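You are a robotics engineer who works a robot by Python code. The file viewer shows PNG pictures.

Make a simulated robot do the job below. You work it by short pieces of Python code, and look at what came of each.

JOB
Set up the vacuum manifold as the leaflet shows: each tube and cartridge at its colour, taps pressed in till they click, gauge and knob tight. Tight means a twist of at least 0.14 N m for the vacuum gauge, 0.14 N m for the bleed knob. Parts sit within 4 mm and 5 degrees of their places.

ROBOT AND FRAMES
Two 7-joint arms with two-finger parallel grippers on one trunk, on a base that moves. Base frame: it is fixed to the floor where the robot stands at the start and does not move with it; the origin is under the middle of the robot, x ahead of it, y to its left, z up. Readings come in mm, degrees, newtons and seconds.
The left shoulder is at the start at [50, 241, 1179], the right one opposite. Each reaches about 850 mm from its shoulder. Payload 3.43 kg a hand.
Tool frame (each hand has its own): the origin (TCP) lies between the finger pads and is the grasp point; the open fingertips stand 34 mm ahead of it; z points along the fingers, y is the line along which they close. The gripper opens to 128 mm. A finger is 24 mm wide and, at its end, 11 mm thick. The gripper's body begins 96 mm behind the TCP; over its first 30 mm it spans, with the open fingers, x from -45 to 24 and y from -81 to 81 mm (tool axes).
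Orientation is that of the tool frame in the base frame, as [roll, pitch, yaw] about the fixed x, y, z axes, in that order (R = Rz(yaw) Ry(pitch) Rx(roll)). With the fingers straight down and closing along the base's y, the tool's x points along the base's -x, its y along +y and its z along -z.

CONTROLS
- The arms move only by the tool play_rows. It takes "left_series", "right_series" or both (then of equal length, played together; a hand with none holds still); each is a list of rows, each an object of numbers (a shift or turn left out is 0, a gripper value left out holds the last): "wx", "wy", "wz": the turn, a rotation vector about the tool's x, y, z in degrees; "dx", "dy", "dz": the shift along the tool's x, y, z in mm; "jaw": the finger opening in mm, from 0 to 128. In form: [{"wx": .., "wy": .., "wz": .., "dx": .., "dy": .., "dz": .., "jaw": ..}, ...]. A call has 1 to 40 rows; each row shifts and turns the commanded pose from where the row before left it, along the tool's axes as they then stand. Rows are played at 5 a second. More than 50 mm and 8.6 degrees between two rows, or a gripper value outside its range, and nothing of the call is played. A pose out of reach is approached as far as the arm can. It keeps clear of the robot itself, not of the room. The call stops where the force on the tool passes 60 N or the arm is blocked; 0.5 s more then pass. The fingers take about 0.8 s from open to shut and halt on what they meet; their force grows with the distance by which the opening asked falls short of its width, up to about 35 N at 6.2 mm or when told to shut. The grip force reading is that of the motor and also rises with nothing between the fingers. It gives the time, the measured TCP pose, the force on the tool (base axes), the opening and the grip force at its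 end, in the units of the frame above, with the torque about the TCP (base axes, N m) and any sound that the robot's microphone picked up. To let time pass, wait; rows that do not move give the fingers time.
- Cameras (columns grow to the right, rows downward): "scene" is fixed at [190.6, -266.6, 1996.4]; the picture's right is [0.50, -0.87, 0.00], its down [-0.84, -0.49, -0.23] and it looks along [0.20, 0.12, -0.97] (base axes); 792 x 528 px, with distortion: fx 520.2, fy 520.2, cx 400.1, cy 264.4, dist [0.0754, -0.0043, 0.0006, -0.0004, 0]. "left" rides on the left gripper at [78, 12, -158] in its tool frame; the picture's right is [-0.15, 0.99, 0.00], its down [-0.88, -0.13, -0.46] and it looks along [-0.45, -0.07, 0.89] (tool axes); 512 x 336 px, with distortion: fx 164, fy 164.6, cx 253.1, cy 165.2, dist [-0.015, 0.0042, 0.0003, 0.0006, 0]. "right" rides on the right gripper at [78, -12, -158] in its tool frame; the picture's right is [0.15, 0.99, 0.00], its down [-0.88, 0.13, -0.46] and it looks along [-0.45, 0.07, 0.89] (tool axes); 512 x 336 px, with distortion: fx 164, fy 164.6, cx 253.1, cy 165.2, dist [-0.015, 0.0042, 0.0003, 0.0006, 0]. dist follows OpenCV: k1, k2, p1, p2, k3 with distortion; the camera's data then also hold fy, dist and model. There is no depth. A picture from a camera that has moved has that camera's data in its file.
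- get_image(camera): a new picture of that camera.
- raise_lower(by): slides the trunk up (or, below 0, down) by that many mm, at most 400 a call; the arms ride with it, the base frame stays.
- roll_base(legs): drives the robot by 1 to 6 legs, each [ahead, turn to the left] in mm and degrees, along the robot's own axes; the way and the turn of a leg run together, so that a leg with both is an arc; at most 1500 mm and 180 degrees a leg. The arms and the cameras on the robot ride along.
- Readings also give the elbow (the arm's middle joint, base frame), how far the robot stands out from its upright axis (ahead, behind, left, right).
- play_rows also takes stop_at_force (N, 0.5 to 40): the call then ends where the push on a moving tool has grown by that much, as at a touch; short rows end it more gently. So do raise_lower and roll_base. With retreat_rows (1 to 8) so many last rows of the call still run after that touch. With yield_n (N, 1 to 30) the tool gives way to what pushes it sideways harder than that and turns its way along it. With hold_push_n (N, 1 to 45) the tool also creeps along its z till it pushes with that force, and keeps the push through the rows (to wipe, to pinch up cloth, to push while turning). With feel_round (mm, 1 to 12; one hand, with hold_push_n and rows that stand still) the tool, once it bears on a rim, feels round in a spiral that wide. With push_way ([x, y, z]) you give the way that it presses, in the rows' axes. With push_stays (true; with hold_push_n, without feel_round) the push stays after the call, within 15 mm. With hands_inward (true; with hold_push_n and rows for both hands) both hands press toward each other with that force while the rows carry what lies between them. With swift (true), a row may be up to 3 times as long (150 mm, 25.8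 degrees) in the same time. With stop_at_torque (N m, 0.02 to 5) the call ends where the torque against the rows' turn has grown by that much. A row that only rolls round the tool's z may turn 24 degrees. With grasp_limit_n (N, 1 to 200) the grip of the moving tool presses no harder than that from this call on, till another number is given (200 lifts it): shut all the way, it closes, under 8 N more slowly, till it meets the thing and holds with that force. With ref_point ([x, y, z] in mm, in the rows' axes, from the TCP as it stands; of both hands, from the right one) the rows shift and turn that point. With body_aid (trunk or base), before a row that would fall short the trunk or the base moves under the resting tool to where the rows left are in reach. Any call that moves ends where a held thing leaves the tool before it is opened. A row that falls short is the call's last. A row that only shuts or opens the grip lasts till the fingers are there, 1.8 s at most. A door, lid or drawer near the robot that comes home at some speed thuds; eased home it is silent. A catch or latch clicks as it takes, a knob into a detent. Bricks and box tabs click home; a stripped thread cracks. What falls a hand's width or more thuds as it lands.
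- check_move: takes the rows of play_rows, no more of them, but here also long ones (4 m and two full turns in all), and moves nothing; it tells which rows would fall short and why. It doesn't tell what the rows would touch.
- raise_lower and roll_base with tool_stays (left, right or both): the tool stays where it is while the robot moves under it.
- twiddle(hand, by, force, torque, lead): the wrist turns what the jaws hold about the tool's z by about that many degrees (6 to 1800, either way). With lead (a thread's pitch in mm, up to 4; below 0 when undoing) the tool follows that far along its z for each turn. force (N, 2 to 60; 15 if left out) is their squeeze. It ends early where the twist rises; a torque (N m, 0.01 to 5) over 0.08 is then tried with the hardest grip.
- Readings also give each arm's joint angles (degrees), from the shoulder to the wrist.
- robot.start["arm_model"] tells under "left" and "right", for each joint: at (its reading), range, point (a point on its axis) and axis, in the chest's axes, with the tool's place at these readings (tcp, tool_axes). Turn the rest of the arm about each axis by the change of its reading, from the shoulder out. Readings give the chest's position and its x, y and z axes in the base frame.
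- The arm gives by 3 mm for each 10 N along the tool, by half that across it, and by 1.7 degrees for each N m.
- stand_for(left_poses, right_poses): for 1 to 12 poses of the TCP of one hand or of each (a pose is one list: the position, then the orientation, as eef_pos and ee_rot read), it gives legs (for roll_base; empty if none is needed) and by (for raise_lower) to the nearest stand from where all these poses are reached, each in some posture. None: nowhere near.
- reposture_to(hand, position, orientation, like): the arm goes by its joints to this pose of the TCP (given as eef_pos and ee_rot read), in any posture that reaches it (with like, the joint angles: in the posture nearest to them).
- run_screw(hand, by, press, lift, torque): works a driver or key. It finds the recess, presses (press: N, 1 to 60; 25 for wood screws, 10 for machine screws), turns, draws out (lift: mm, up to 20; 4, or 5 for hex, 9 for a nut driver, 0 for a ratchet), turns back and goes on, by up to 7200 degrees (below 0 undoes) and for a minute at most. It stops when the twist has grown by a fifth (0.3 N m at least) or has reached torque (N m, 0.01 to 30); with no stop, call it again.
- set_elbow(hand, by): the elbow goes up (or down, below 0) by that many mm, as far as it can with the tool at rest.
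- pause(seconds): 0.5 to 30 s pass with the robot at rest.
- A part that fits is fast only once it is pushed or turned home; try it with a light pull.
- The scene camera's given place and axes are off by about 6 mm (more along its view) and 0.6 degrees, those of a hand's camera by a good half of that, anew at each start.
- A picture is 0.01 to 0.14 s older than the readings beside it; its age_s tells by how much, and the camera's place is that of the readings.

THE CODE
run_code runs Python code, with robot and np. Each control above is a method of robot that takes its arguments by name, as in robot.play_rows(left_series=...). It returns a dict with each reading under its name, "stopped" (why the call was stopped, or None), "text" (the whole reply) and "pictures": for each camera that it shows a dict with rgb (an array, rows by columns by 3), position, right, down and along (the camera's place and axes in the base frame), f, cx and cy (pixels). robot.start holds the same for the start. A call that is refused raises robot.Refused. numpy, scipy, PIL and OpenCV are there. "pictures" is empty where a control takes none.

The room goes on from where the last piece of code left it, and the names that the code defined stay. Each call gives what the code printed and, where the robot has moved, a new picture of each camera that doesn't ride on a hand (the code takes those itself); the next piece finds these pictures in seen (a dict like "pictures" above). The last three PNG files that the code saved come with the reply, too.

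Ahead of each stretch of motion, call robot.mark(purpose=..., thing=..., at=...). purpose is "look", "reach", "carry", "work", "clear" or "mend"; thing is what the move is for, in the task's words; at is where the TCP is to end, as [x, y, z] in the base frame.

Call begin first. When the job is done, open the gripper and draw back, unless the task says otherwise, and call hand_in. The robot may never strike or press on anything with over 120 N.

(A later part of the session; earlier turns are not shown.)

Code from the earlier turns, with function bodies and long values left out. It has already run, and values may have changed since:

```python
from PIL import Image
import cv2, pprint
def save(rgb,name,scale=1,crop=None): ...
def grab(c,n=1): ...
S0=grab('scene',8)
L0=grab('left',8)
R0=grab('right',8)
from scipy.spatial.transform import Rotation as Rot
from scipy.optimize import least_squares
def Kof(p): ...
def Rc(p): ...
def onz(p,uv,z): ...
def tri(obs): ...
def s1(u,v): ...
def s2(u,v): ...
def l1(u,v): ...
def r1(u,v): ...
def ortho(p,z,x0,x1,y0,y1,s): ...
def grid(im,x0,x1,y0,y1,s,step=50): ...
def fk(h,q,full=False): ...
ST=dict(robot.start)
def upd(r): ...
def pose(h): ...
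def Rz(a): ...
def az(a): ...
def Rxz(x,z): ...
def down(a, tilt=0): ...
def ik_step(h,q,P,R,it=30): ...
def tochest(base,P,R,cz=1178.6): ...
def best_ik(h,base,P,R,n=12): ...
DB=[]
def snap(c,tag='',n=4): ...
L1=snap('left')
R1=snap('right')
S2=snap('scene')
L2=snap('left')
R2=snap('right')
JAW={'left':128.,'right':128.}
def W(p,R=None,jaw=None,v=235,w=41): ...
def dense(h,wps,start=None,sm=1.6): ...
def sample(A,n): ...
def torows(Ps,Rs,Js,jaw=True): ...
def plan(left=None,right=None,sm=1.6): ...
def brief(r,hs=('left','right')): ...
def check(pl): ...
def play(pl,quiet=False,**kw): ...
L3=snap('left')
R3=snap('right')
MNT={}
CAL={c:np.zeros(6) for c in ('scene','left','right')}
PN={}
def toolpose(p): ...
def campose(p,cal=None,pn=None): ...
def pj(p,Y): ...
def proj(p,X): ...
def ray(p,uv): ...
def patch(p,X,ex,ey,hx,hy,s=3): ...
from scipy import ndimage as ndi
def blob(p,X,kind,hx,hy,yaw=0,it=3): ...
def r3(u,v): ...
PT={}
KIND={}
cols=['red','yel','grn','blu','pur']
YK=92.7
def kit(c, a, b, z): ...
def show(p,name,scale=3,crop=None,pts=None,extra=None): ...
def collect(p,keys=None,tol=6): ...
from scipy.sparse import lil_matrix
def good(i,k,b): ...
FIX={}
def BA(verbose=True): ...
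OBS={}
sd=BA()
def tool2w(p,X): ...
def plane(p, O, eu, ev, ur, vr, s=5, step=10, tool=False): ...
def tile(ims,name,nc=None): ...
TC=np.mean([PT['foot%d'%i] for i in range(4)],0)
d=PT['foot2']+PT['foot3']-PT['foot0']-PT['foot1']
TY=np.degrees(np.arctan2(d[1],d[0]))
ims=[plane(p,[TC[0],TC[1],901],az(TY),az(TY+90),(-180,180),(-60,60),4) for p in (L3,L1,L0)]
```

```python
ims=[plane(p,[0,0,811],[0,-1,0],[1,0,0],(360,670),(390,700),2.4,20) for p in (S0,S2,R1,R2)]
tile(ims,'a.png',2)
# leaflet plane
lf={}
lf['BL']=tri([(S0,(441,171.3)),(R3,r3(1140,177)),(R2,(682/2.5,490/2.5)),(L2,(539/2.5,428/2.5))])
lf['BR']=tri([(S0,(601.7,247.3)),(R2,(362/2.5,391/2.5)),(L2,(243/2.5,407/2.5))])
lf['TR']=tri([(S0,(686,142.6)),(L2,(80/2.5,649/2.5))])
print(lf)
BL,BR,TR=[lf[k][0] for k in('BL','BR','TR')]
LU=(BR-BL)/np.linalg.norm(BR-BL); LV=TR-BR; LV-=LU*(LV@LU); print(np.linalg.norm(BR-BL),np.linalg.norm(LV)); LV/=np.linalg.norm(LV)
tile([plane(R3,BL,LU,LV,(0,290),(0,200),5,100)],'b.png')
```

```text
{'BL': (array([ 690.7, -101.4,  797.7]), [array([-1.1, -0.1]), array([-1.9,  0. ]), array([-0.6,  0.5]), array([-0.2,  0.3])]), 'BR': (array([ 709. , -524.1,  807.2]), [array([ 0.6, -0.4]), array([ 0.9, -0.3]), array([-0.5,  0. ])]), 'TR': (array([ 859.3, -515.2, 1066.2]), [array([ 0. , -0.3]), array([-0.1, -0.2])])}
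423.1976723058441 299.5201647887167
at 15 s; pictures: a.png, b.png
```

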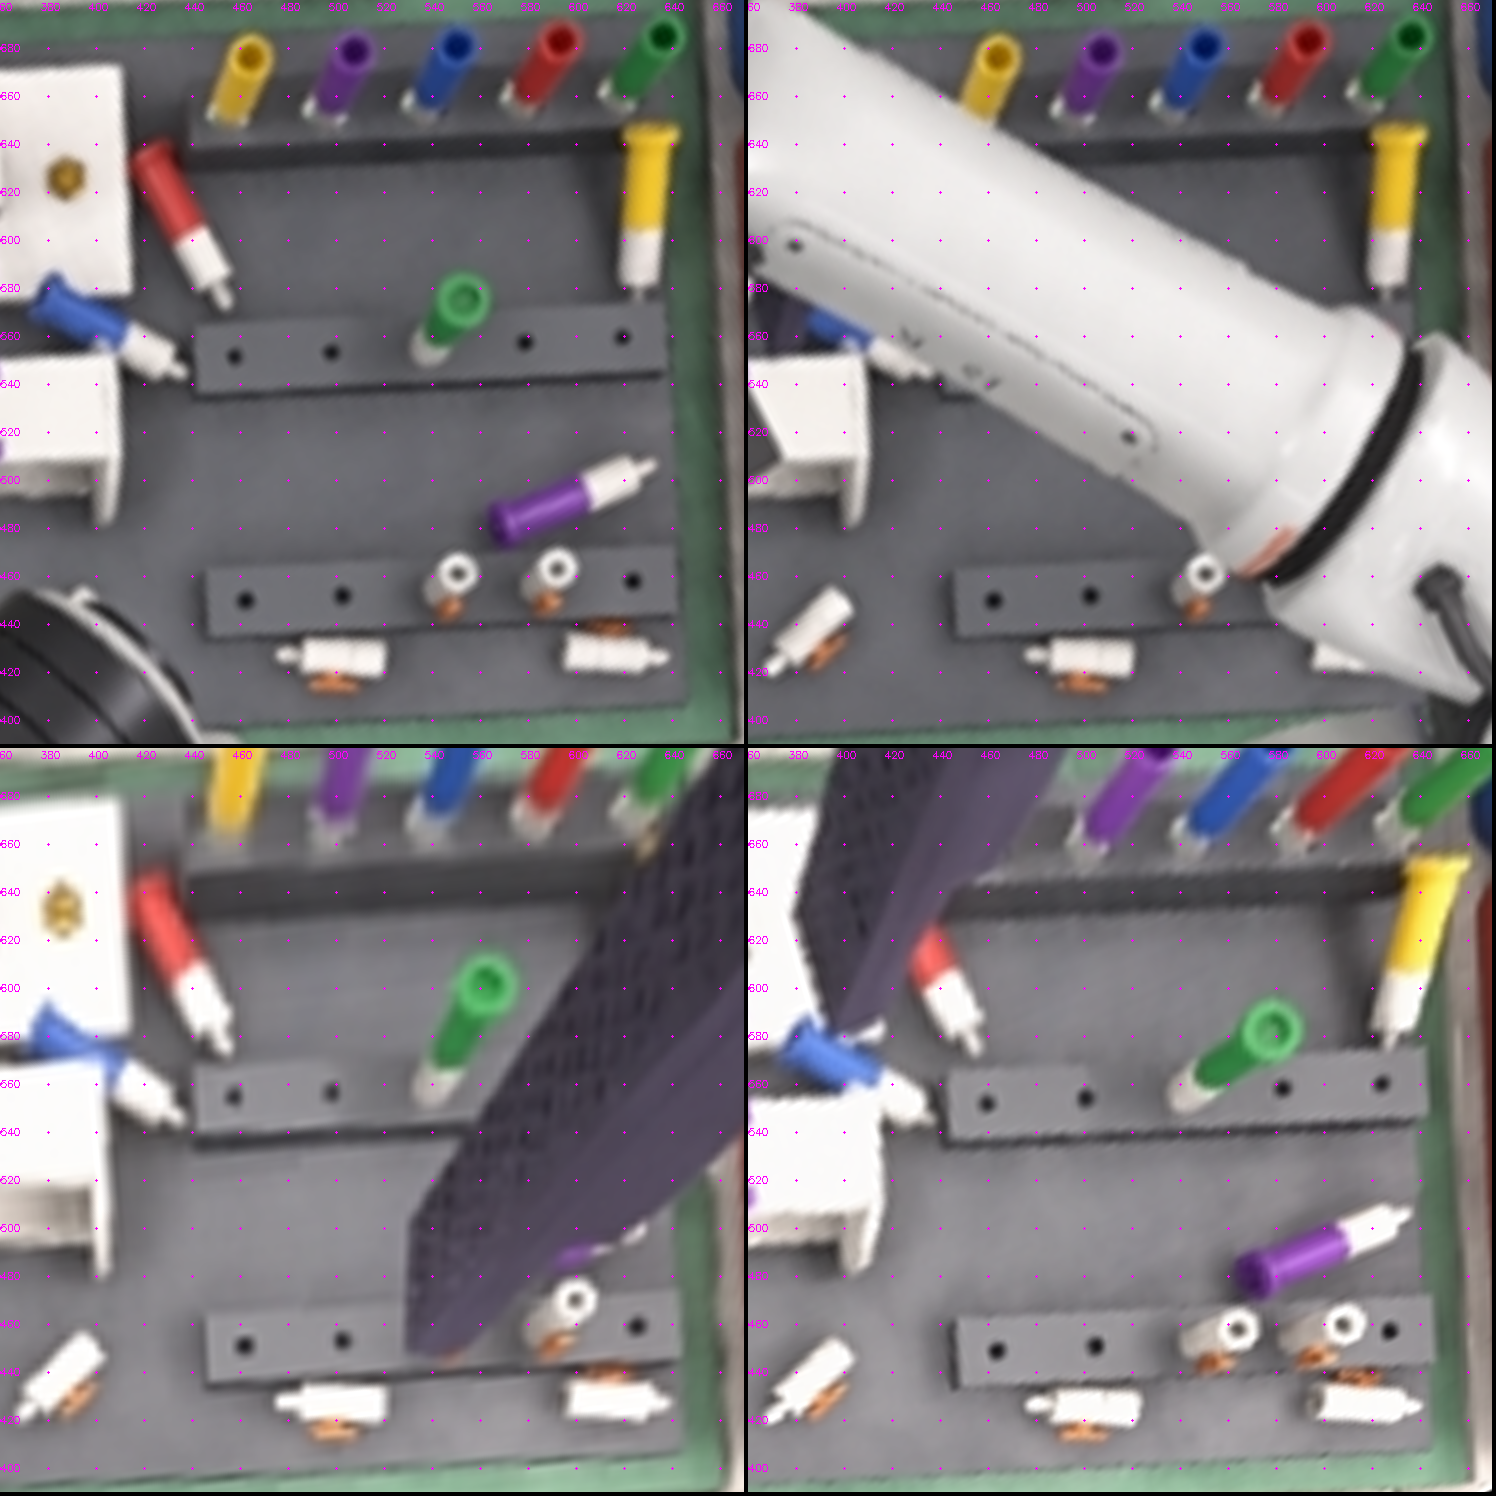

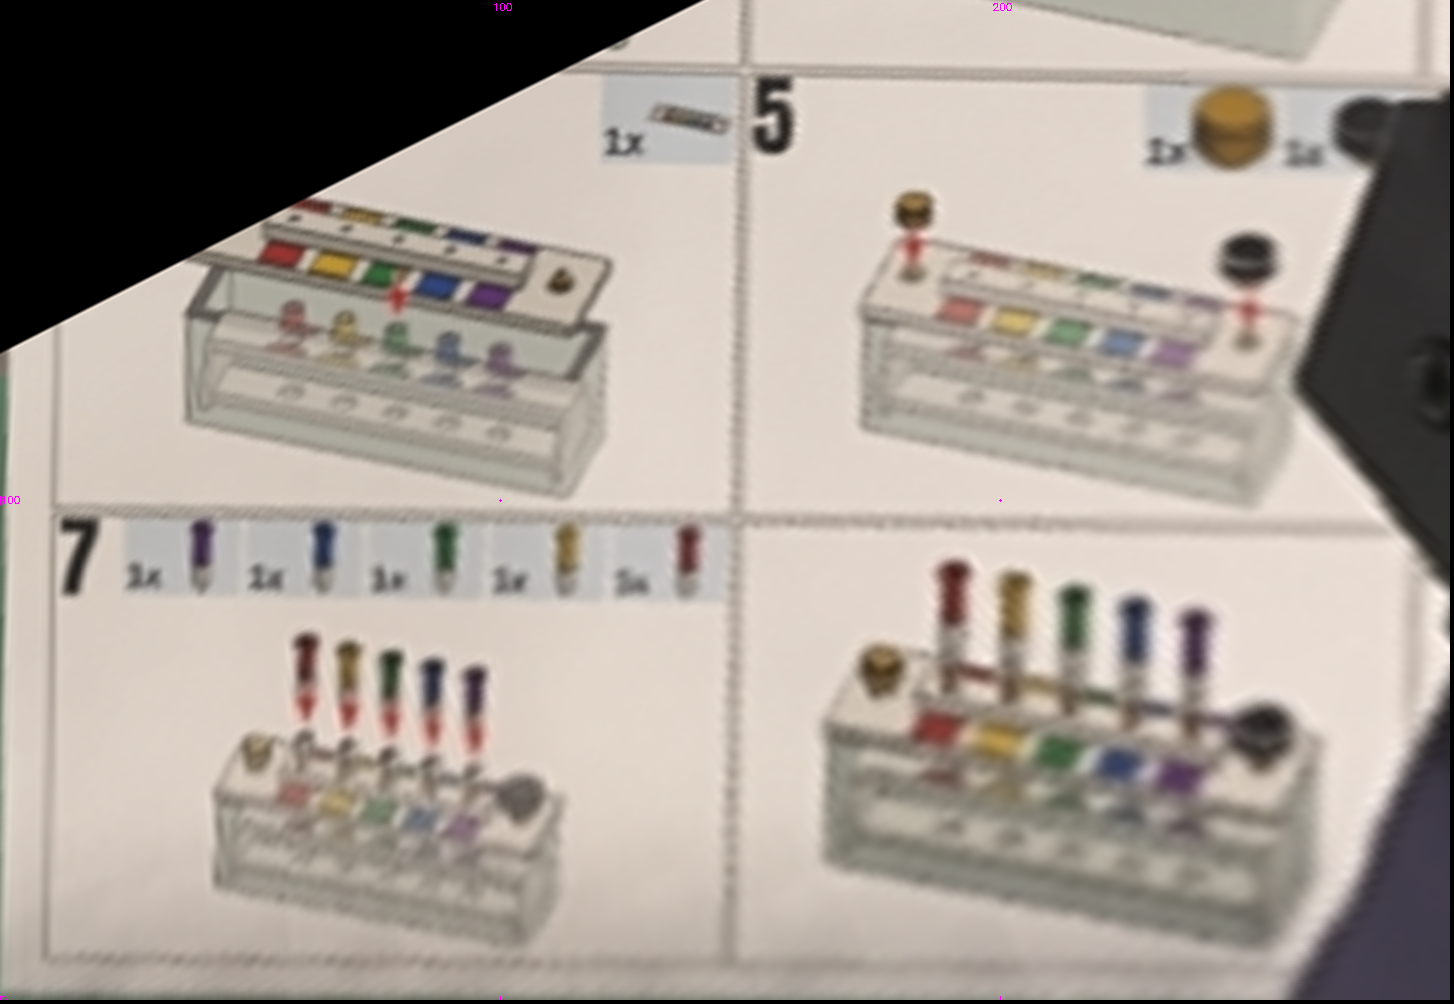

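```python
robot.mark(purpose='reach',thing='tank',at=[486.8,317.8,897])
Rt=down(TY+180)
pl=plan(left=[W([486.8,317.8,955],Rt,v=150),W([486.8,317.8,897],Rt,jaw=112,v=120)])
pl['left_series'].append(dict(jaw=0))
r=play(pl)
L4=snap('left'); save(L4['rgb'],'l.png',2.5,(0,0,512,260))
```

```text
left pos [484.7, 315.4, 895.8] rot [179.8, -0.2, -128.3] F [0.7, 0.2, -0.4] M [0.02, -0.02, -0.04] w 89.9 gf 35.0 q [91.4, 46.4, -100.1, 95.8, -89.7, 81.1, -95.2]
  > left joints allow a turn about the tool's z of: [70.0, -260.0]
  > chest position: [87.3, -51.3, 1177.1]
at 18 s; pictures: scene, l.png
```

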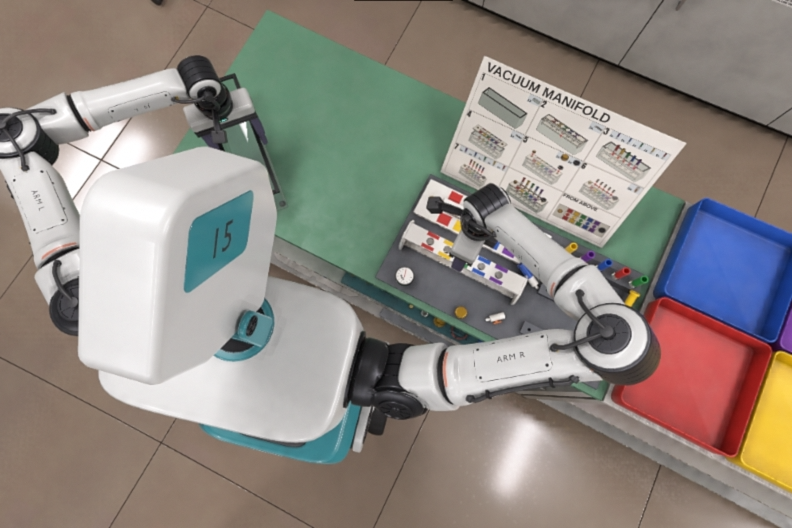

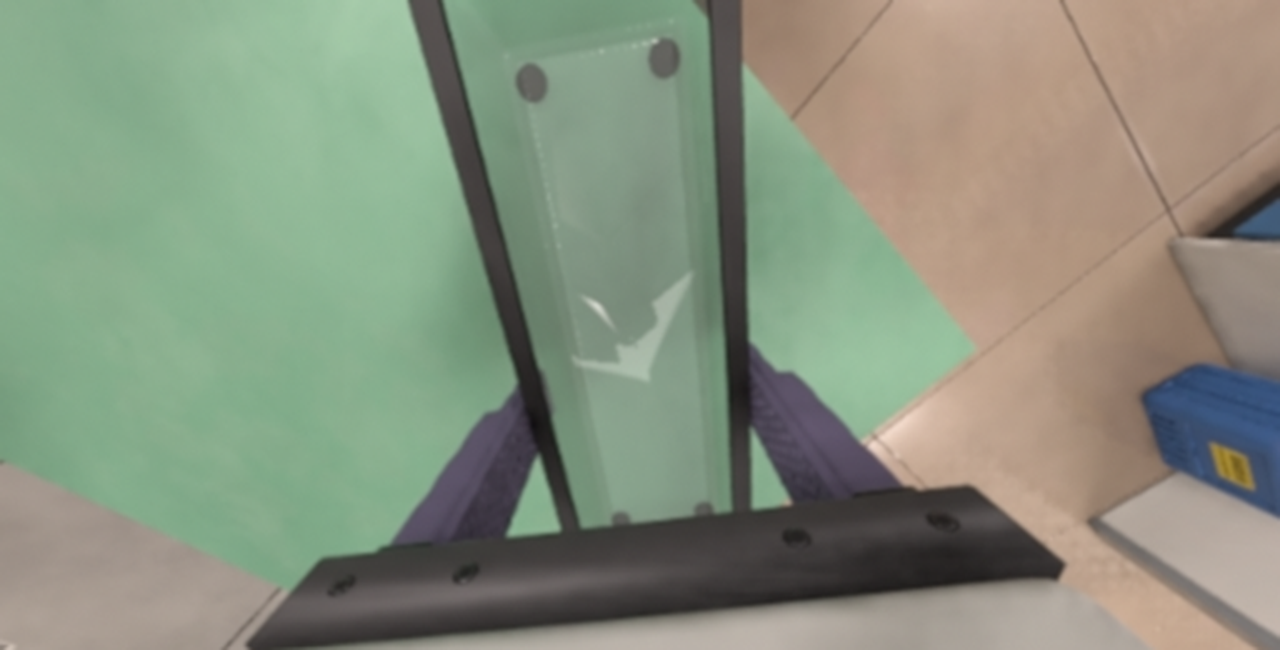

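```python
robot.mark(purpose='carry',thing='tank',at=[537,9.5,896])
t,R=pose('left')
Rn=Rz(-41.6)@R
pl=plan(left=[W(t+[0,0,28],R,v=90),W([537,9.5,t[2]+28],Rn,v=170),W([537,9.5,t[2]+14],Rn,v=80)],sm=2)
check(pl)
r=play(pl)
L5=snap('left'); save(L5['rgb'],'l.png',2.5,(0,0,512,260))
```

```text
check: 14 rows; every row is in reach
left pos [538.6, 11.9, 911.9] rot [180.0, -0.2, -169.5] F [-1.1, -0.7, -18.2] M [-0.01, 0.03, -0.02] w 89.9 gf 35.6 q [90.0, -0.6, -96.2, 75.6, -88.4, 84.2, -109.7]
  > left joints allow a turn about the tool's z of: [60.0, -280.0]
  > chest position: [88.3, -51.7, 1181.6]
at 21 s; pictures: scene, l.png
```

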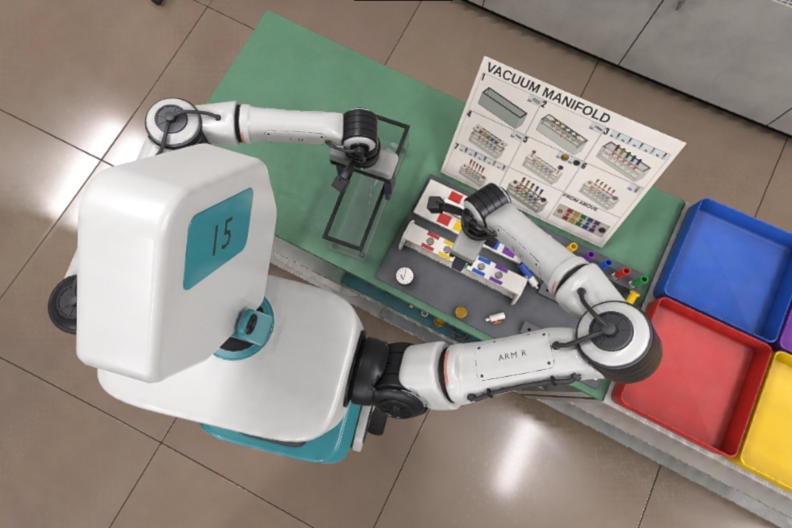

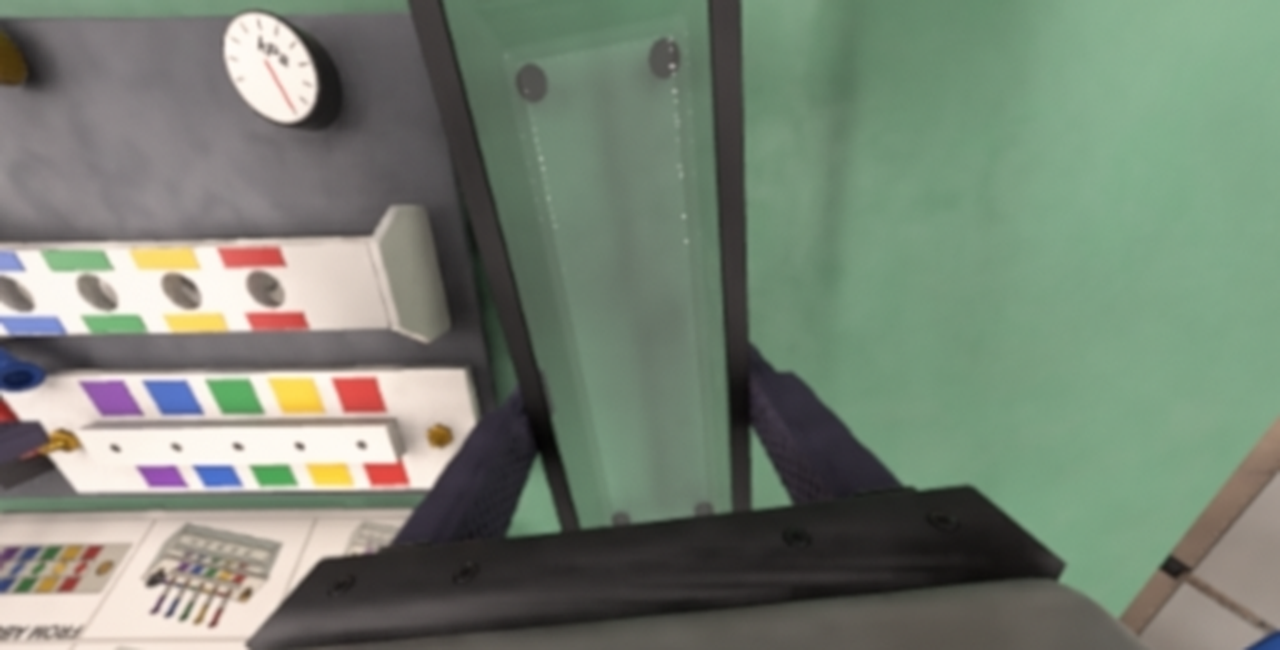

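```python
def camtcp(p):
    m,M=MNT[p['cam']]; R=Rc(p)@M.T; return p['position']-R@m
for p in (L3,R3,L4,L5): print(p['tcp'],camtcp(p)-p['tcp'])
robot.mark(purpose='carry',thing='tank',at=[538.6,11.9,896])
r=play({'left_series':[dict(dz=5),dict(dz=5),dict(dz=3),dict(dz=2),dict(dz=2),dict(dz=2),dict(dz=2),dict(dz=2)]},stop_at_force=12)
```

```text
[490.6 330.9 984.4] [ 0.8 -0.2  0.4]
[ 510.4 -252.   955.5] [-0.7  1.2  1.1]
[484.7 315.4 895.8] [2.4 2.1 0.7]
[538.6  11.9 911.9] [ 2.  -1.  -0.7]
left pos [539.6, 9.8, 896.1] rot [180.0, -0.2, -169.6] F [-0.8, 0.3, -13.0] M [0.1, 0.11, 0.02] w 89.9 gf 35.4 q [88.5, -0.9, -97.2, 75.1, -89.5, 82.9, -109.8]
  > left joints allow a turn about the tool's z of: [60.0, -280.0]
  > chest position: [88.0, -51.8, 1181.5]
  > stopped in row 8 (left hand): the force on the tool changed by as much as was asked; the commanded pose now lies on the row's line, as far along as the tool got
at 24 s; pictures: scene
```

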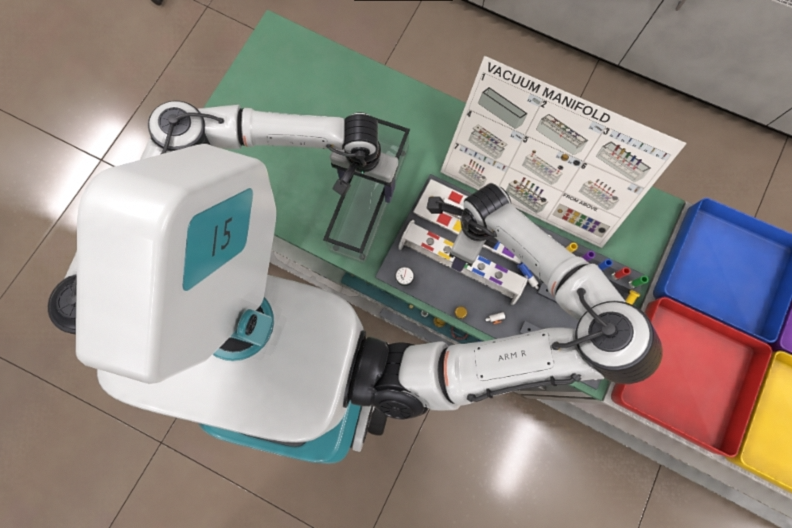

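```python
def toolpose(p):
    if 'tp' not in p:
        m,M=MNT[p['cam']]; R2_=Rc(p)@M.T
        R=Rot.from_matrix([p['R'],R2_]).mean().as_matrix()
        t=.5*p['tcp']+.5*(p['position']-R@m)
        if p.get('est') is not None: t=.6*t+.4*p['est']
        p['tp']=(t,R)
    return p['tp']
for p in DB: p.pop('tp',None)
import inspect
POSN=.55
print(collect(L5,[k for k in PT if not k.startswith('foot')],tol=4))
def BA(verbose=True,only=None):
    obs=[(i,k,b) for (i,k),b in OBS.items() if good(i,k,b) and (only is None or i in only)]
    cnt={}
    for i,k,b in obs: cnt[k]=cnt.get(k,0)+1
    obs=[o for o in obs if cnt[o[1]]>1]
    keys=sorted({o[1] for o in obs}); ids=sorted({o[0] for o in obs if DB[o[0]]['cam']!='scene'}); cams=['scene','left','right']
    x0=np.r_[np.concatenate([CAL[c] for c in cams]),np.concatenate([PN.get(i,np.zeros(6)) for i in ids]),np.concatenate([PT[k] for k in keys])]
    ki={k:j for j,k in enumerate(keys)}; byim={}
    for i,k,b in obs: byim.setdefault(i,[]).append((ki[k],b['uv'],b.get('sig',.15 if k[:4] not in('lidF','rack') else .3)))
    byim={i:(np.array([a[0] for a in v]),np.array([a[1] for a in v]),np.array([a[2] for a in v])) for i,v in byim.items()}
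    n1=18+6*len(ids); ii={i:j for j,i in enumerate(ids)}
    def res(x):
        cal={c:x[6*j:6*j+6] for j,c in enumerate(cams)}; pn={i:x[18+6*j:24+6*j] for j,i in enumerate(ids)}; X=x[n1:].reshape(-1,3); out=[]
        for i,(kk,uv,sg) in byim.items():
            p=DB[i]; o,R=campose(p,cal[p['cam']],pn.get(i)); e=(pj(p,(X[kk]-o)@R)-uv)/sg[:,None]
            n=np.linalg.norm(e,axis=1,keepdims=True)+1e-9; out.append((e*np.sqrt(4*np.log1p(n*n/4))/n).ravel())
        out.append(x[:18]/np.r_[5,5,8,.5,.5,.5,[2.5,2.5,2.5,.3,.3,.3]*2])
        out.append(x[18:n1]/np.tile([POSN]*3+[.07]*3,len(ids)))
        for f in FIX.values(): out.append(f(cal))
        return np.concatenate(out)
    m=len(res(x0)); Sp=lil_matrix((m,len(x0)),dtype=int); r0=0
    for i,(kk,uv,sg) in byim.items():
        n=2*len(kk); c=6*cams.index(DB[i]['cam']); Sp[r0:r0+n,c:c+6]=1
        if i in ii: Sp[r0:r0+n,18+6*ii[i]:24+6*ii[i]]=1
        for j,k in enumerate(kk): Sp[r0+2*j:r0+2*j+2,n1+3*k:n1+3*k+3]=1
        r0+=n
    for j in range(n1): Sp[r0+j,j]=1
    Sp[r0+n1:,:18]=1
    from scipy.optimize._numdiff import approx_derivative,group_columns
    gr=group_columns(Sp)
    jac=lambda x: approx_derivative(res,x,method='2-point',abs_step=1e-4,sparsity=(Sp,gr)).toarray()
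    x=x0.copy()
    for it in range(12):
        J=jac(x); Hh=J.T@J; dx=-np.linalg.solve(Hh+1e-6*np.eye(len(x)),J.T@res(x)); c0=(res(x)**2).sum(); a=1
        while a>.01 and (res(x+a*dx)**2).sum()>c0: a/=2
        x=x+a*dx
        if np.abs(a*dx).max()<.01: break
    for j,c in enumerate(cams): CAL[c]=x[6*j:6*j+6]
    for j,i in enumerate(ids): PN[i]=x[18+6*j:24+6*j]
    for k in keys: PT[k]=x[n1:].reshape(-1,3)[ki[k]]
    sd=np.sqrt(np.diag(np.linalg.inv(Hh+1e-6*np.eye(len(x)))))
    if verbose:
        for j,c in enumerate(cams): print(c,np.round(CAL[c],2).tolist(),'+-',np.round(sd[6*j:6*j+6],2).tolist())
        print({i:round(float(np.median(np.linalg.norm(proj(DB[i],x[n1:].reshape(-1,3)[kk])-uv,axis=1))),2) for i,(kk,uv,sg) in byim.items()})
    return {k:sd[n1:].reshape(-1,3)[ki[k]] for k in keys}
sd=BA()
print({i:PN[i][:3] for i in PN})
RK=np.mean([PT['rack'+s+c] for s in 'FB' for c in cols],0); print('rack',RK,'lid',PT['lidHgrn'],'foot',PT['foot0'])
ims=[plane(p,RK,az(YK+180),az(YK-90),(-160,160),(-45,45),4.5) for p in (R3,L5,S0)]
ims.append(np.hstack([plane(L5,RK+az(YK)*147,az(YK+90),[0,0,1],(-50,50),(-75,10),5),plane(R0,RK+az(YK+90)*21,az(YK+180),[0,0,1],(-20,160),(-75,10),5)]))
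tile(ims,'a.png',1)
```

```text
['lidFred', 'lidHred', 'rackFred', 'rackBred', 'lidFyel', 'lidHyel', 'rackFyel', 'rackByel', 'lidFgrn', 'lidHgrn', 'rackFgrn', 'rackBgrn', 'lidFblu', 'lidHblu', 'rackBblu', 'lidFpur', 'lidHpur', 'gauge']
scene [-1.14, -3.93, -4.23, -0.02, 0.29, 0.08] +- [3.22, 2.7, 2.22, 0.16, 0.13, 0.08]
left [-0.18, -1.96, -1.25, -0.03, -0.11, -0.04] +- [0.85, 0.78, 1.76, 0.1, 0.08, 0.09]
right [0.77, 1.62, 0.85, -0.15, 0.05, -0.0] +- [0.71, 0.66, 1.76, 0.1, 0.08, 0.09]
{0: 0.08, 2: 0.13, 5: 0.11, 8: 0.07, 11: 0.09, 1: 0.11, 4: 0.08, 7: 0.12, 10: 0.09, 13: 0.05}
{1: array([ 0.1,  0.1, -0. ]), 2: array([ 0.3,  0.4, -0.2]), 4: array([0.1, 0. , 0.1]), 5: array([-0.1, -0.1,  0.5]), 7: array([-0.3, -0.4, -0.1]), 8: array([-0.1, -0.3, -0.1]), 10: array([-0. ,  0.3,  0.1]), 11: array([-0. ,  0.1, -0.2]), 13: array([-0. , -0.1,  0. ])}
rack [ 508.  -256.7  867.4] lid [ 613.  -253.7  839. ] foot [426.2 186.9 801.6]
at 24 s; pictures: a.png
```

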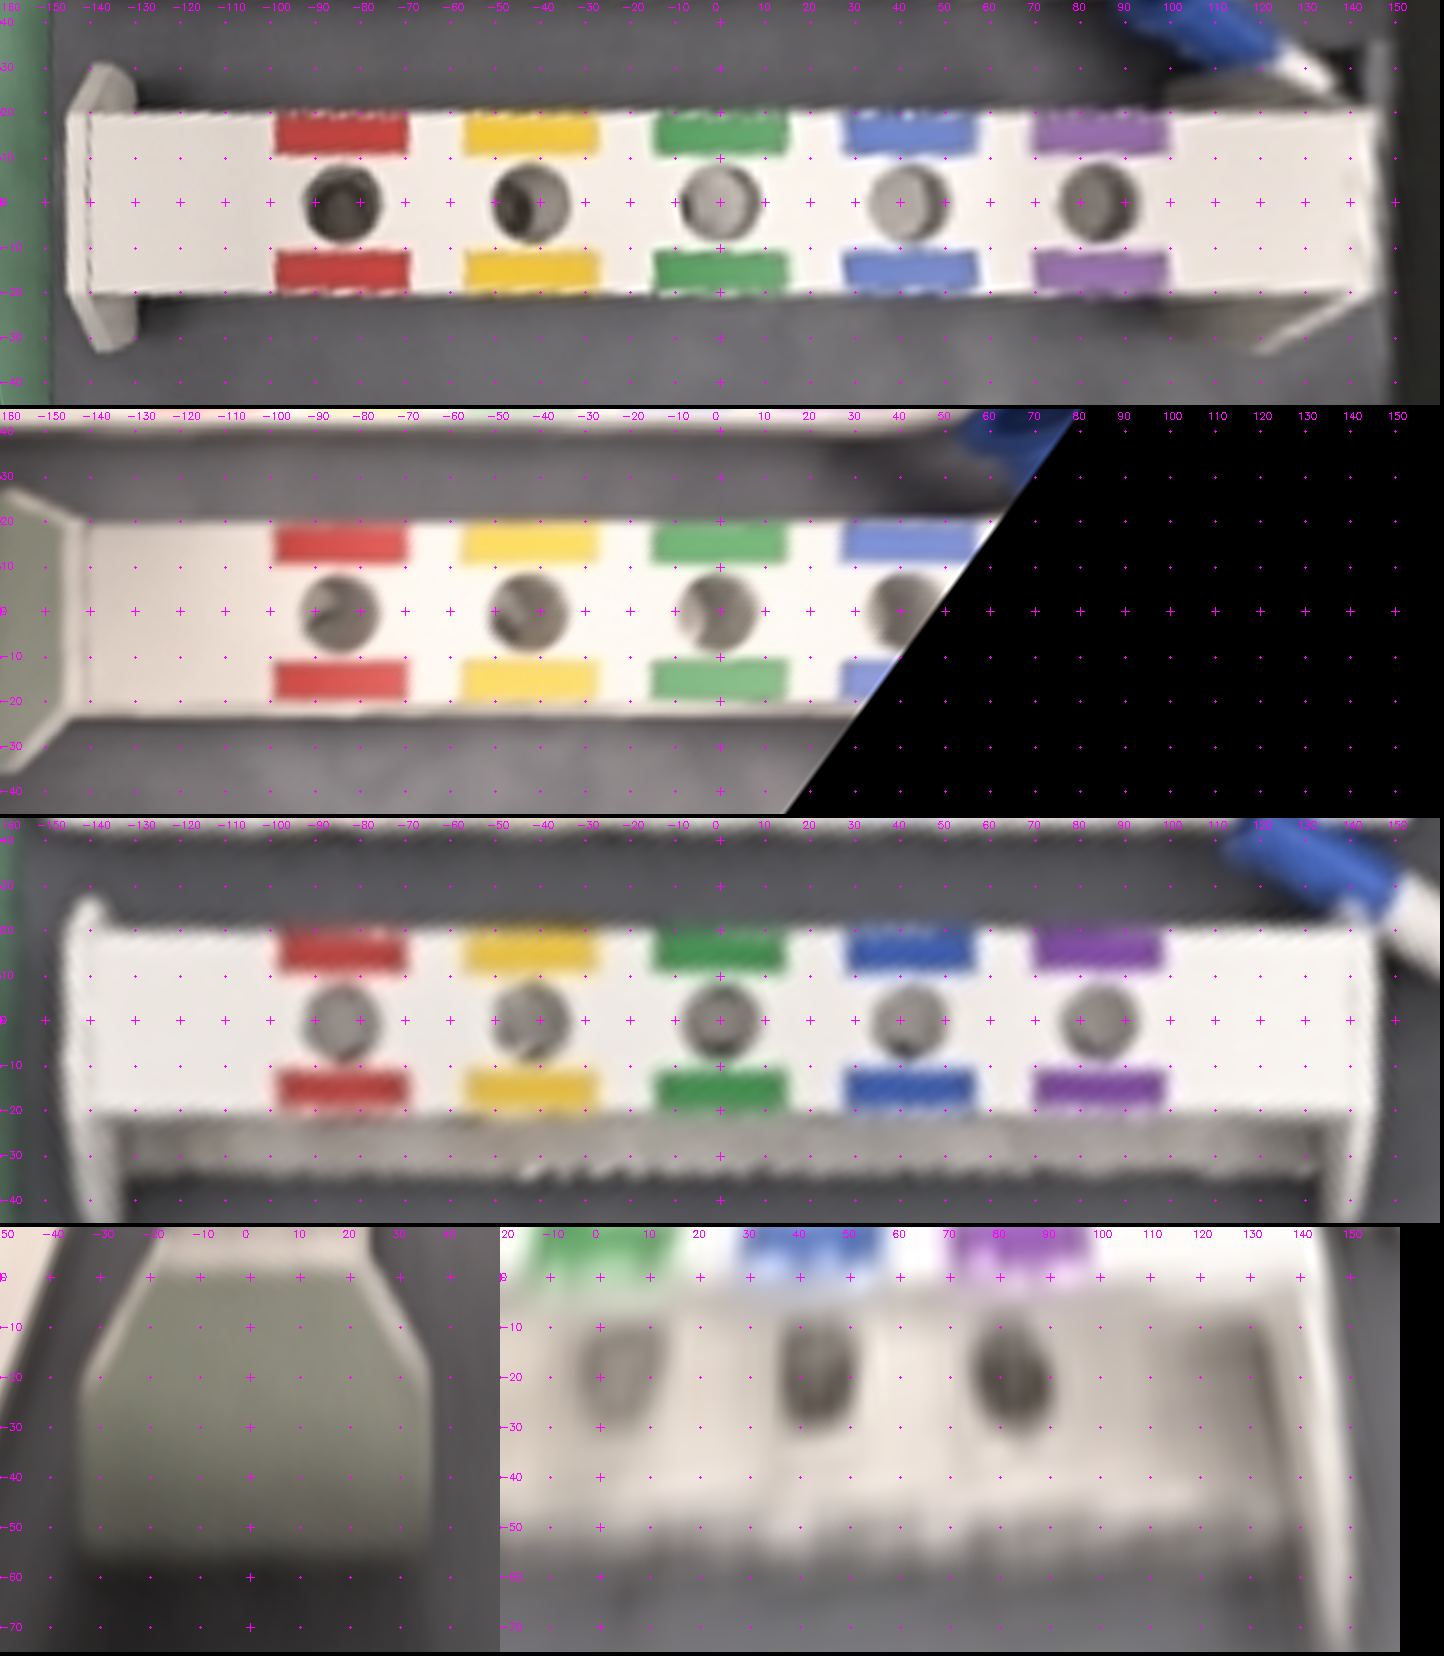

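```python
def meas(h): return np.array(ST[h+'_eef_pos'],float),Rot.from_euler('xyz',ST[h+'_ee_rot'],degrees=True).as_matrix()
EST={'left':(np.array([539.2,10.8,896.1]),meas('left')[1]),'right':(np.array([510.1,-251.8,955.5]),meas('right')[1])}
FRESH={'left':True,'right':True}
def pose(h): return EST[h][0].copy(),EST[h][1].copy()
def blend(a,b,k):
    return a[0]+k*(b[0]-a[0]),Rot.from_rotvec(k*Rot.from_matrix(b[1]@a[1].T).as_rotvec()).as_matrix()@a[1]
def chain(st,rows):
    t,R=st
    for w in rows:
        t=t+R@np.array([w.get(k,0) for k in('dx','dy','dz')],float); R=R@Rot.from_rotvec([w.get(k,0) for k in('wx','wy','wz')],degrees=True).as_matrix()
    return t,R
def play(pl,quiet=False,**kw):
    n=len(next(iter(pl.values()))); hs=[k.split('_')[0] for k in pl]
    for i in range(0,n,40):
        part={k:v[i:i+40] for k,v in pl.items()}
        r=upd(robot.play_rows(**part,**kw))
        for h in hs:
            rows=part[h+'_series']
            for row in rows:
                if 'jaw' in row: JAW[h]=row['jaw']
            pred=chain(EST[h],rows); m=meas(h); dev=m[0]-pred[0]
            special=any(k in kw for k in('hold_push_n','yield_n','ref_point'))
            if r['stopped'] or special or np.linalg.norm(dev)>8:
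                if r['stopped'] and "row's line" in r['text'] and not special and not kw.get('retreat_rows'):
                    d=pred[0]-EST[h][0]; d/=np.linalg.norm(d)+1e-9; e=EST[h][0]+d*((m[0]-EST[h][0])@d); EST[h]=blend((e,pred[1]),m,.3)
                else: EST[h]=m
                if not r['stopped'] and not special: print('!! deviates',h,dev)
            elif np.linalg.norm(r[h+'_force'])>3.5: EST[h]=pred
            else: EST[h]=blend(pred,m,.3)
            FRESH[h]=True
            if not quiet: print(h,'dev',dev)
        if r['stopped']: break
    if not quiet: brief(r,hs)
    return r
def snap(c,tag='',n=4):
    p=grab(c,n); p['cam']=c; p['tag']=tag
    if c!='scene':
        p['tcp'],p['R']=meas(c); p['w']=ST[c+'_width']
        if np.linalg.norm(ST[c+'_force'])<3.5:
            p['est']=EST[c][0].copy()
            if FRESH[c]: EST[c]=(EST[c][0]+.2*(camtcp(p)-EST[c][0]),EST[c][1]); FRESH[c]=False
    p['id']=len(DB); DB.append(p); return p
def brief(r,hs=('left','right')):
    for h in hs:
        print(h,'pos',r[h+'_eef_pos'],'rot',r[h+'_ee_rot'],'F',r[h+'_force'],'M',r[h+'_moment'],'w',r[h+'_width'],'gf',r[h+'_gripper_force'],'q',r[h+'_joint angles'])
    known=['time','trunk','robot x','stands','chest','stops so far']+[h+k for h in('left','right') for k in('_eef_pos:','_ee_rot:','_force:','_moment:','_width:','_gripper_force:','_joint angles:','_elbow:',' joints allow')]
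    for l in r['text'].split('\n'):
        if not l.startswith(tuple(known)): print('  >',l)
robot.mark(purpose='clear',thing='tank',at=[505,190,975])
r=play({'left_series':[dict(dz=1.5,jaw=100),dict(jaw=112),dict(jaw=120)]},quiet=True)
t,R=pose('left')
robot.mark(purpose='reach',thing='rack',at=[508,-256.7,891])
pl=plan(left=[W(t+[0,0,62],R,jaw=128,v=170),W([505,190,975],down(280,-45),w=41)],right=[W([RK[0],RK[1],925],down(YK),jaw=58,v=80),W([RK[0],RK[1],890.5],down(YK),v=80)])
check(pl)
```

```text
check: 16 rows; every row is in reach
at 25 s; pictures: scene
```

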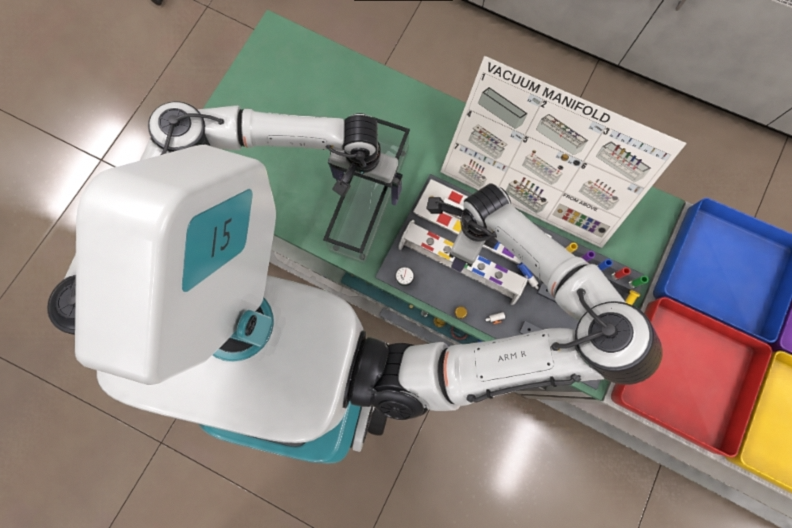

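```python
def boxpts(x,y,z,st=6):
    g=[np.linspace(a,b,max(2,int(abs(b-a)/st)+1)) for a,b in(x,y,z)]
    G=np.stack(np.meshgrid(*g),-1).reshape(-1,3); m=np.zeros(len(G),bool)
    for i,(a,b) in enumerate((x,y,z)): m|=np.isclose(G[:,i],a)|np.isclose(G[:,i],b)
    return G[m]
FING=np.r_[boxpts((-12,12),(0,11),(-10,34),4),boxpts((-12,12),(0,17),(-100,-10),8)]
BODY=np.r_[boxpts((-45,24),(-81,81),(-181,-96),14),boxpts((20,105),(-30,30),(-190,-140),14),boxpts((-50,50),(-55,55),(-290,-181),25)]
def handpts(t,R,j):
    f=FING+[0,j/2,0]; return np.r_[f,f*[1,-1,1],BODY]@R.T+t
OB={}
def obox(name,c,size,yaw=0,R=None): OB[name]=('box',np.array(c,float),Rz(yaw) if R is None else R,np.array(size,float)/2)
def ocyl(name,a,b,r): OB[name]=('cyl',np.array(a,float),np.array(b,float),r)
def sdist(o,X):
    if o[0]=='box':
        q=np.abs((X-o[1])@o[2])-o[3]; return np.linalg.norm(np.maximum(q,0),axis=1)+np.minimum(q.max(1),0)
    a,b,r=o[1:]; L=np.linalg.norm(b-a); u=(b-a)/L; s=(X-a)@u; rad=np.linalg.norm(X-a-s[:,None]*u,axis=1)
    q=np.c_[rad-r,np.abs(s-L/2)-L/2]; return np.linalg.norm(np.maximum(q,0),axis=1)+np.minimum(q.max(1),0)
from scipy.spatial import cKDTree
def clearance(pl,held=None,skip=(),lim=15,sub=3):
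    out={}; n=len(next(iter(pl.values()))); st={h:(EST[h],JAW[h] if JAW[h]>0 else ST[h+'_width']) for h in EST}
    for i in range(n):
        for s in range(1,sub+1):
            X={}
            for h in st:
                (e,j)=st[h]; w=pl.get(h+'_series',[{}]*n)[i]
                e2=chain(e,[{k:v*s/sub for k,v in w.items() if k!='jaw'}]); jj=j if w.get('jaw',0)==0 else j+(w['jaw']-j)*s/sub
                X[h]=handpts(*e2,jj)
                if held and h in held: X[h]=np.r_[X[h],held[h]@e2[1].T+e2[0]]
                if s==sub: st[h]=(e2,jj)
                if h+'_series' in pl:
                    for k,o in OB.items():
                        if k in skip: continue
                        d=sdist(o,X[h]).min()
                        if d<out.get((h,k),(lim,))[0]: out[(h,k)]=(round(float(d),1),i+1)
            d=cKDTree(X['left']).query(X['right'],distance_upper_bound=60)[0].min()
            if d<out.get('hands',(60,))[0]: out['hands']=(round(float(d),1),i+1)
    print('clear:',out); return out
ZT=800.;ZM=805.
obox('table',[640,-70,ZT-20],[560,1170,40],2.7)
obox('mat',kit((536,-367),0,0,ZM-3),[290,545,6],2.7)
obox('bin',[640,-900,840],[480,470,90],2.7)
obox('leaf',BL+LU*211+LV*150,[425,302,4],R=np.array([LU,LV,np.cross(LU,LV)]).T)
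obox('tank',[541,11,851],[312,90,104],10.4)
obox('lid',[613,-253.7,815],[96,318,20],2.7); obox('ridge',[613,-253.7,832],[28,212,14],2.7)
obox('ts',[451.7,-540.7,813],[28,192,16],2.7);obox('cs',[551.8,-535.6,814],[28,192,18],2.7);obox('us',[651,-531,819],[36,195,28],2.7)
ocyl('gauge',[412,-159.4,805],[412,-159.4,840],21);ocyl('knob',[408,-311,805],[408,-311,828],14)
ocyl('cgrn',[551.8,-535.6,820],[551.8,-535.6,886],11)
for i,c in enumerate(['yel','pur','blu','red','grn']): ocyl('t'+c,kit((647,-451),-40*i,0,820),kit((647,-451),-40*i,0,895),9)
for i in(2,3): ocyl('tap%d'%i,kit((447.8,-460.7),-40*i,0,820),kit((447.8,-460.7),-40*i,0,856),8)
o=clearance(pl)
if min([v[0] for v in o.values()]+[99])>5:
    r=play(pl)
    S6=snap('scene');L6=snap('left');R6=snap('right')
    show(L6,'l.png');show(R6,'r.png')
```

```text
clear: {}
left dev [ 0.4 -0.8 -0.4]
right dev [ 0.4 -0.4 -0.5]
left pos [505.4, 189.2, 974.6] rot [-179.6, -44.9, -80.6] F [-0.7, -0.4, -0.2] M [-0.03, 0.0, -0.03] w 127.9 gf 0.0 q [77.1, 51.5, -79.5, 95.6, -59.7, 65.7, -61.6]
right pos [508.4, -257.1, 890.0] rot [179.9, 0.0, 92.8] F [1.1, -0.2, -0.9] M [0.02, 0.0, 0.01] w 58.0 gf 0.1 q [-39.4, 127.7, 14.7, 126.7, -82.2, 49.4, -24.6]
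at 29 s; pictures: scene, l.png, r.png
```

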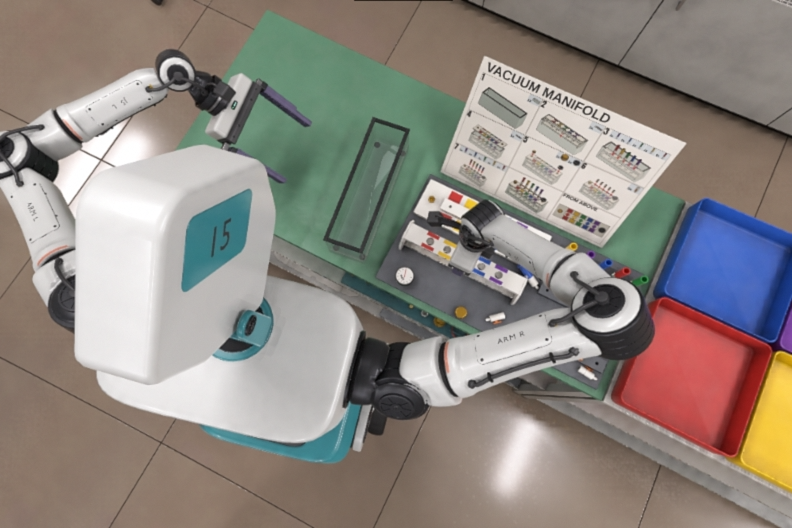

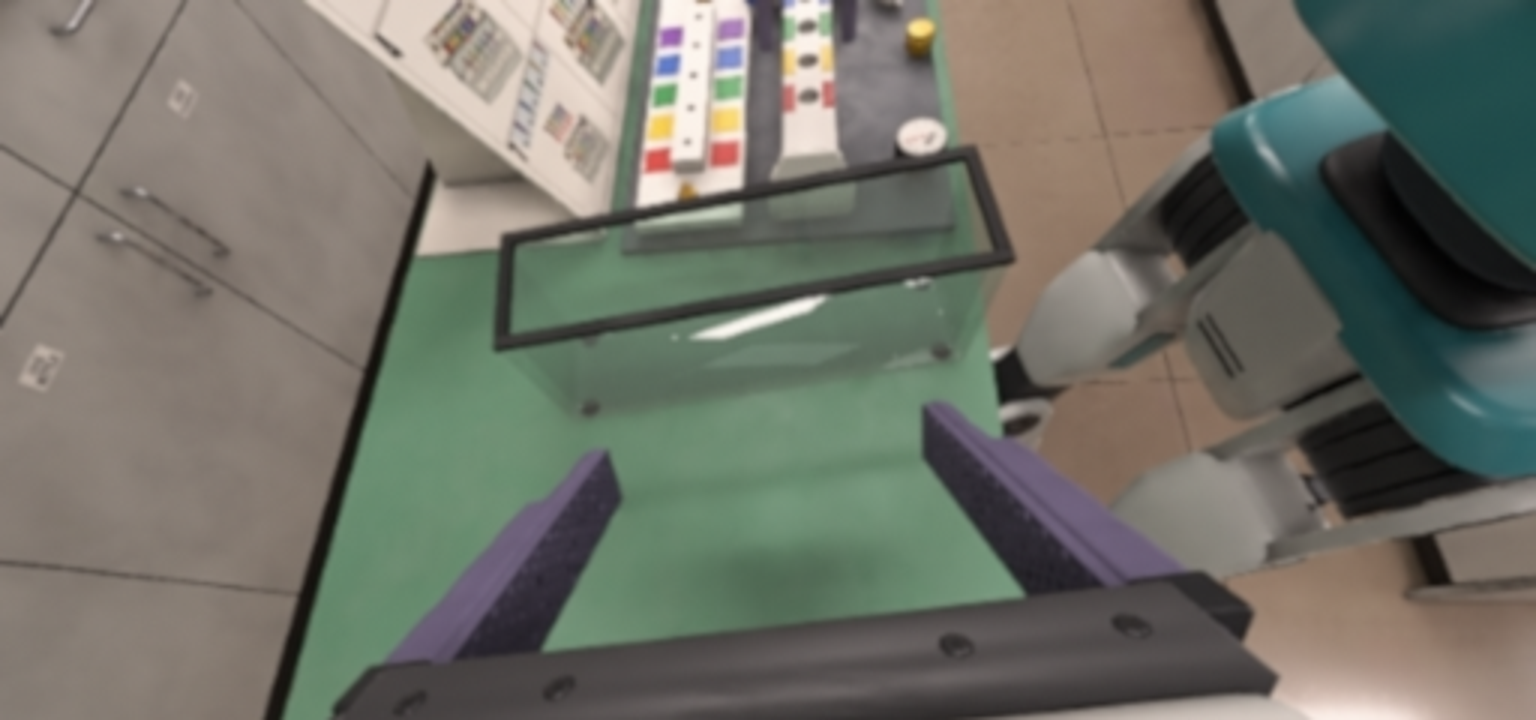

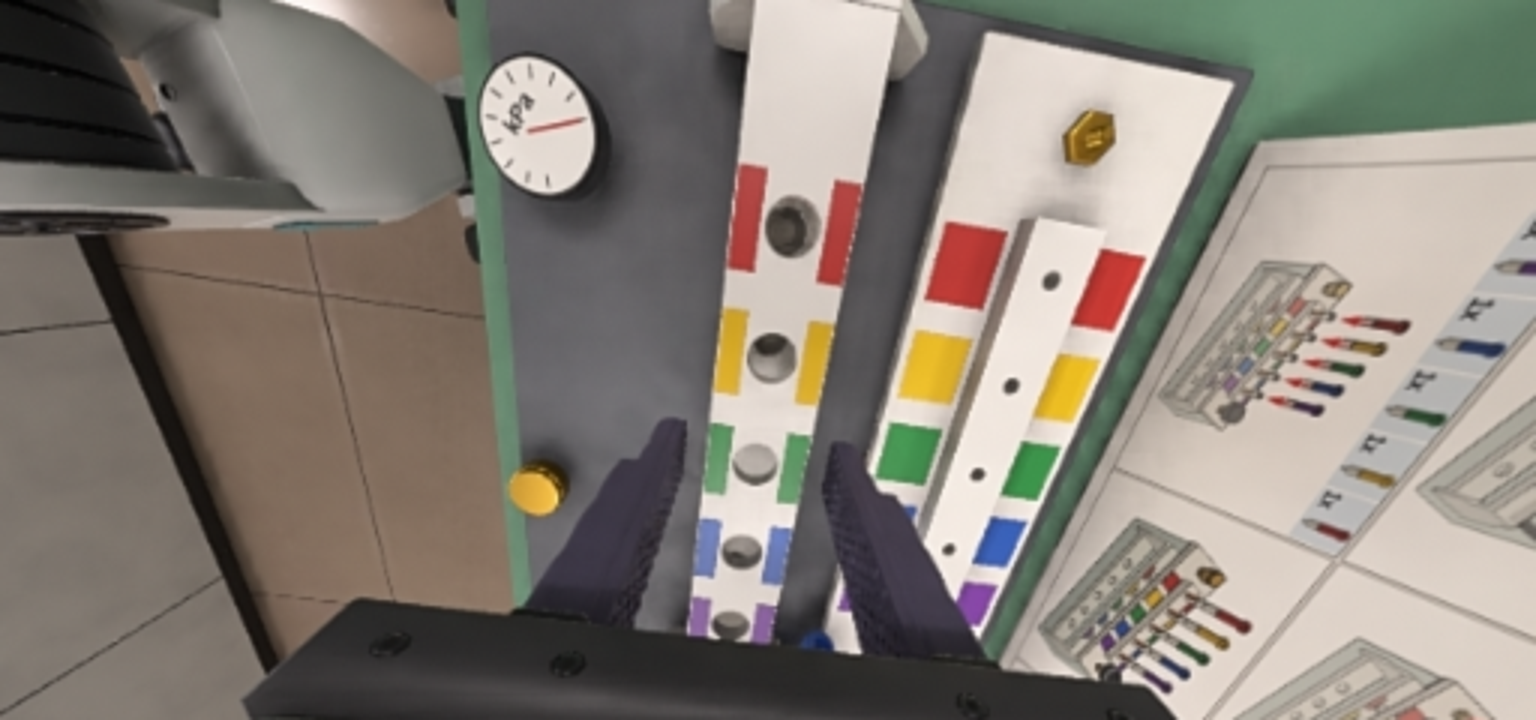

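```python
nf=[k for k in PT if not k.startswith('foot')]
print(collect(R6,nf,tol=3)); print(collect(L6,nf,tol=4))
sd=BA()
RK=np.mean([PT['rack'+s+c] for s in 'FB' for c in cols],0); print('rack',RK,'lid',PT['lidHgrn'],'foot',PT['foot0'])
def samp(p,X,ch=None):
    uv=proj(p,X.reshape(-1,3)).astype(np.float32); im=p['rgb'].astype(np.float32)
    v=np.stack([ndi.map_coordinates(im[...,c],[uv[:,1],uv[:,0]],order=1,mode='nearest') for c in range(3)],-1)
    return v.reshape(*X.shape[:-1],3)
def fit_rim(ps,c0,yaw0,z0):
    from scipy.optimize import minimize
    a=np.linspace(-148,148,40); b=np.linspace(-36,36,14)
    loc=np.r_[[(x,s*41,0,s) for x in a for s in(1,-1)],[(s*152,y,s,0) for y in b for s in(1,-1)]]
    def cost(x):
        C=np.array([x[0],x[1],x[3]]);ex,ey=az(x[2]),az(x[2]+90); X=C+loc[:,:1]*ex+loc[:,1:2]*ey; N=loc[:,2:3]*ex+loc[:,3:4]*ey; e=0
        for p in ps:
            for o,w in((-3,1),(0,1),(3,1),(-5.5,-.5),(5.5,-.5)):
                e+=w*np.minimum(samp(p,X+N*o).mean(-1),95).mean()
        return e
    s=minimize(cost,np.r_[c0[:2],yaw0,z0],method='Powell',options=dict(xtol=1e-3,ftol=1e-6)); return s.x
x=fit_rim([S6,L6],[541,11],10.4,902); print(np.round(x,2).tolist())
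TC=np.array([x[0],x[1],x[3]]);TY=x[2]
tile([plane(p,TC,az(TY),az(TY+90),(-180,180),(-60,60),4) for p in (L6,S6)],'t.png',1)
```

```text
['lidFred', 'lidHred', 'rackFred', 'rackBred', 'lidFyel', 'lidHyel', 'rackFyel', 'rackByel', 'lidFgrn', 'lidHgrn', 'rackFgrn', 'rackBgrn', 'lidHblu', 'rackFblu', 'rackBblu', 'gauge']
['lidFred', 'lidHred', 'rackFred', 'rackBred', 'lidFyel', 'lidHyel', 'rackFyel', 'rackByel', 'lidFgrn', 'lidHgrn', 'rackFgrn', 'rackBgrn', 'lidFblu', 'lidHblu', 'gauge']
scene [-1.52, -3.6, -3.91, -0.01, 0.29, 0.08] +- [3.15, 2.56, 1.92, 0.15, 0.12, 0.07]
left [-0.75, -1.72, -1.28, 0.04, -0.08, -0.03] +- [0.7, 0.63, 1.23, 0.07, 0.07, 0.08]
right [0.66, 1.83, 0.93, -0.14, 0.06, 0.0] +- [0.58, 0.54, 1.26, 0.08, 0.07, 0.08]
{0: 0.07, 2: 0.15, 5: 0.1, 8: 0.07, 11: 0.06, 1: 0.11, 4: 0.07, 7: 0.12, 10: 0.11, 13: 0.07, 16: 0.1, 15: 0.12}
rack [ 508.2 -256.3  866.9] lid [ 613.3 -253.3  838.4] foot [426.2 187.4 801.5]
[541.04, 10.78, 10.26, 902.47]
at 29 s; pictures: t.png
```

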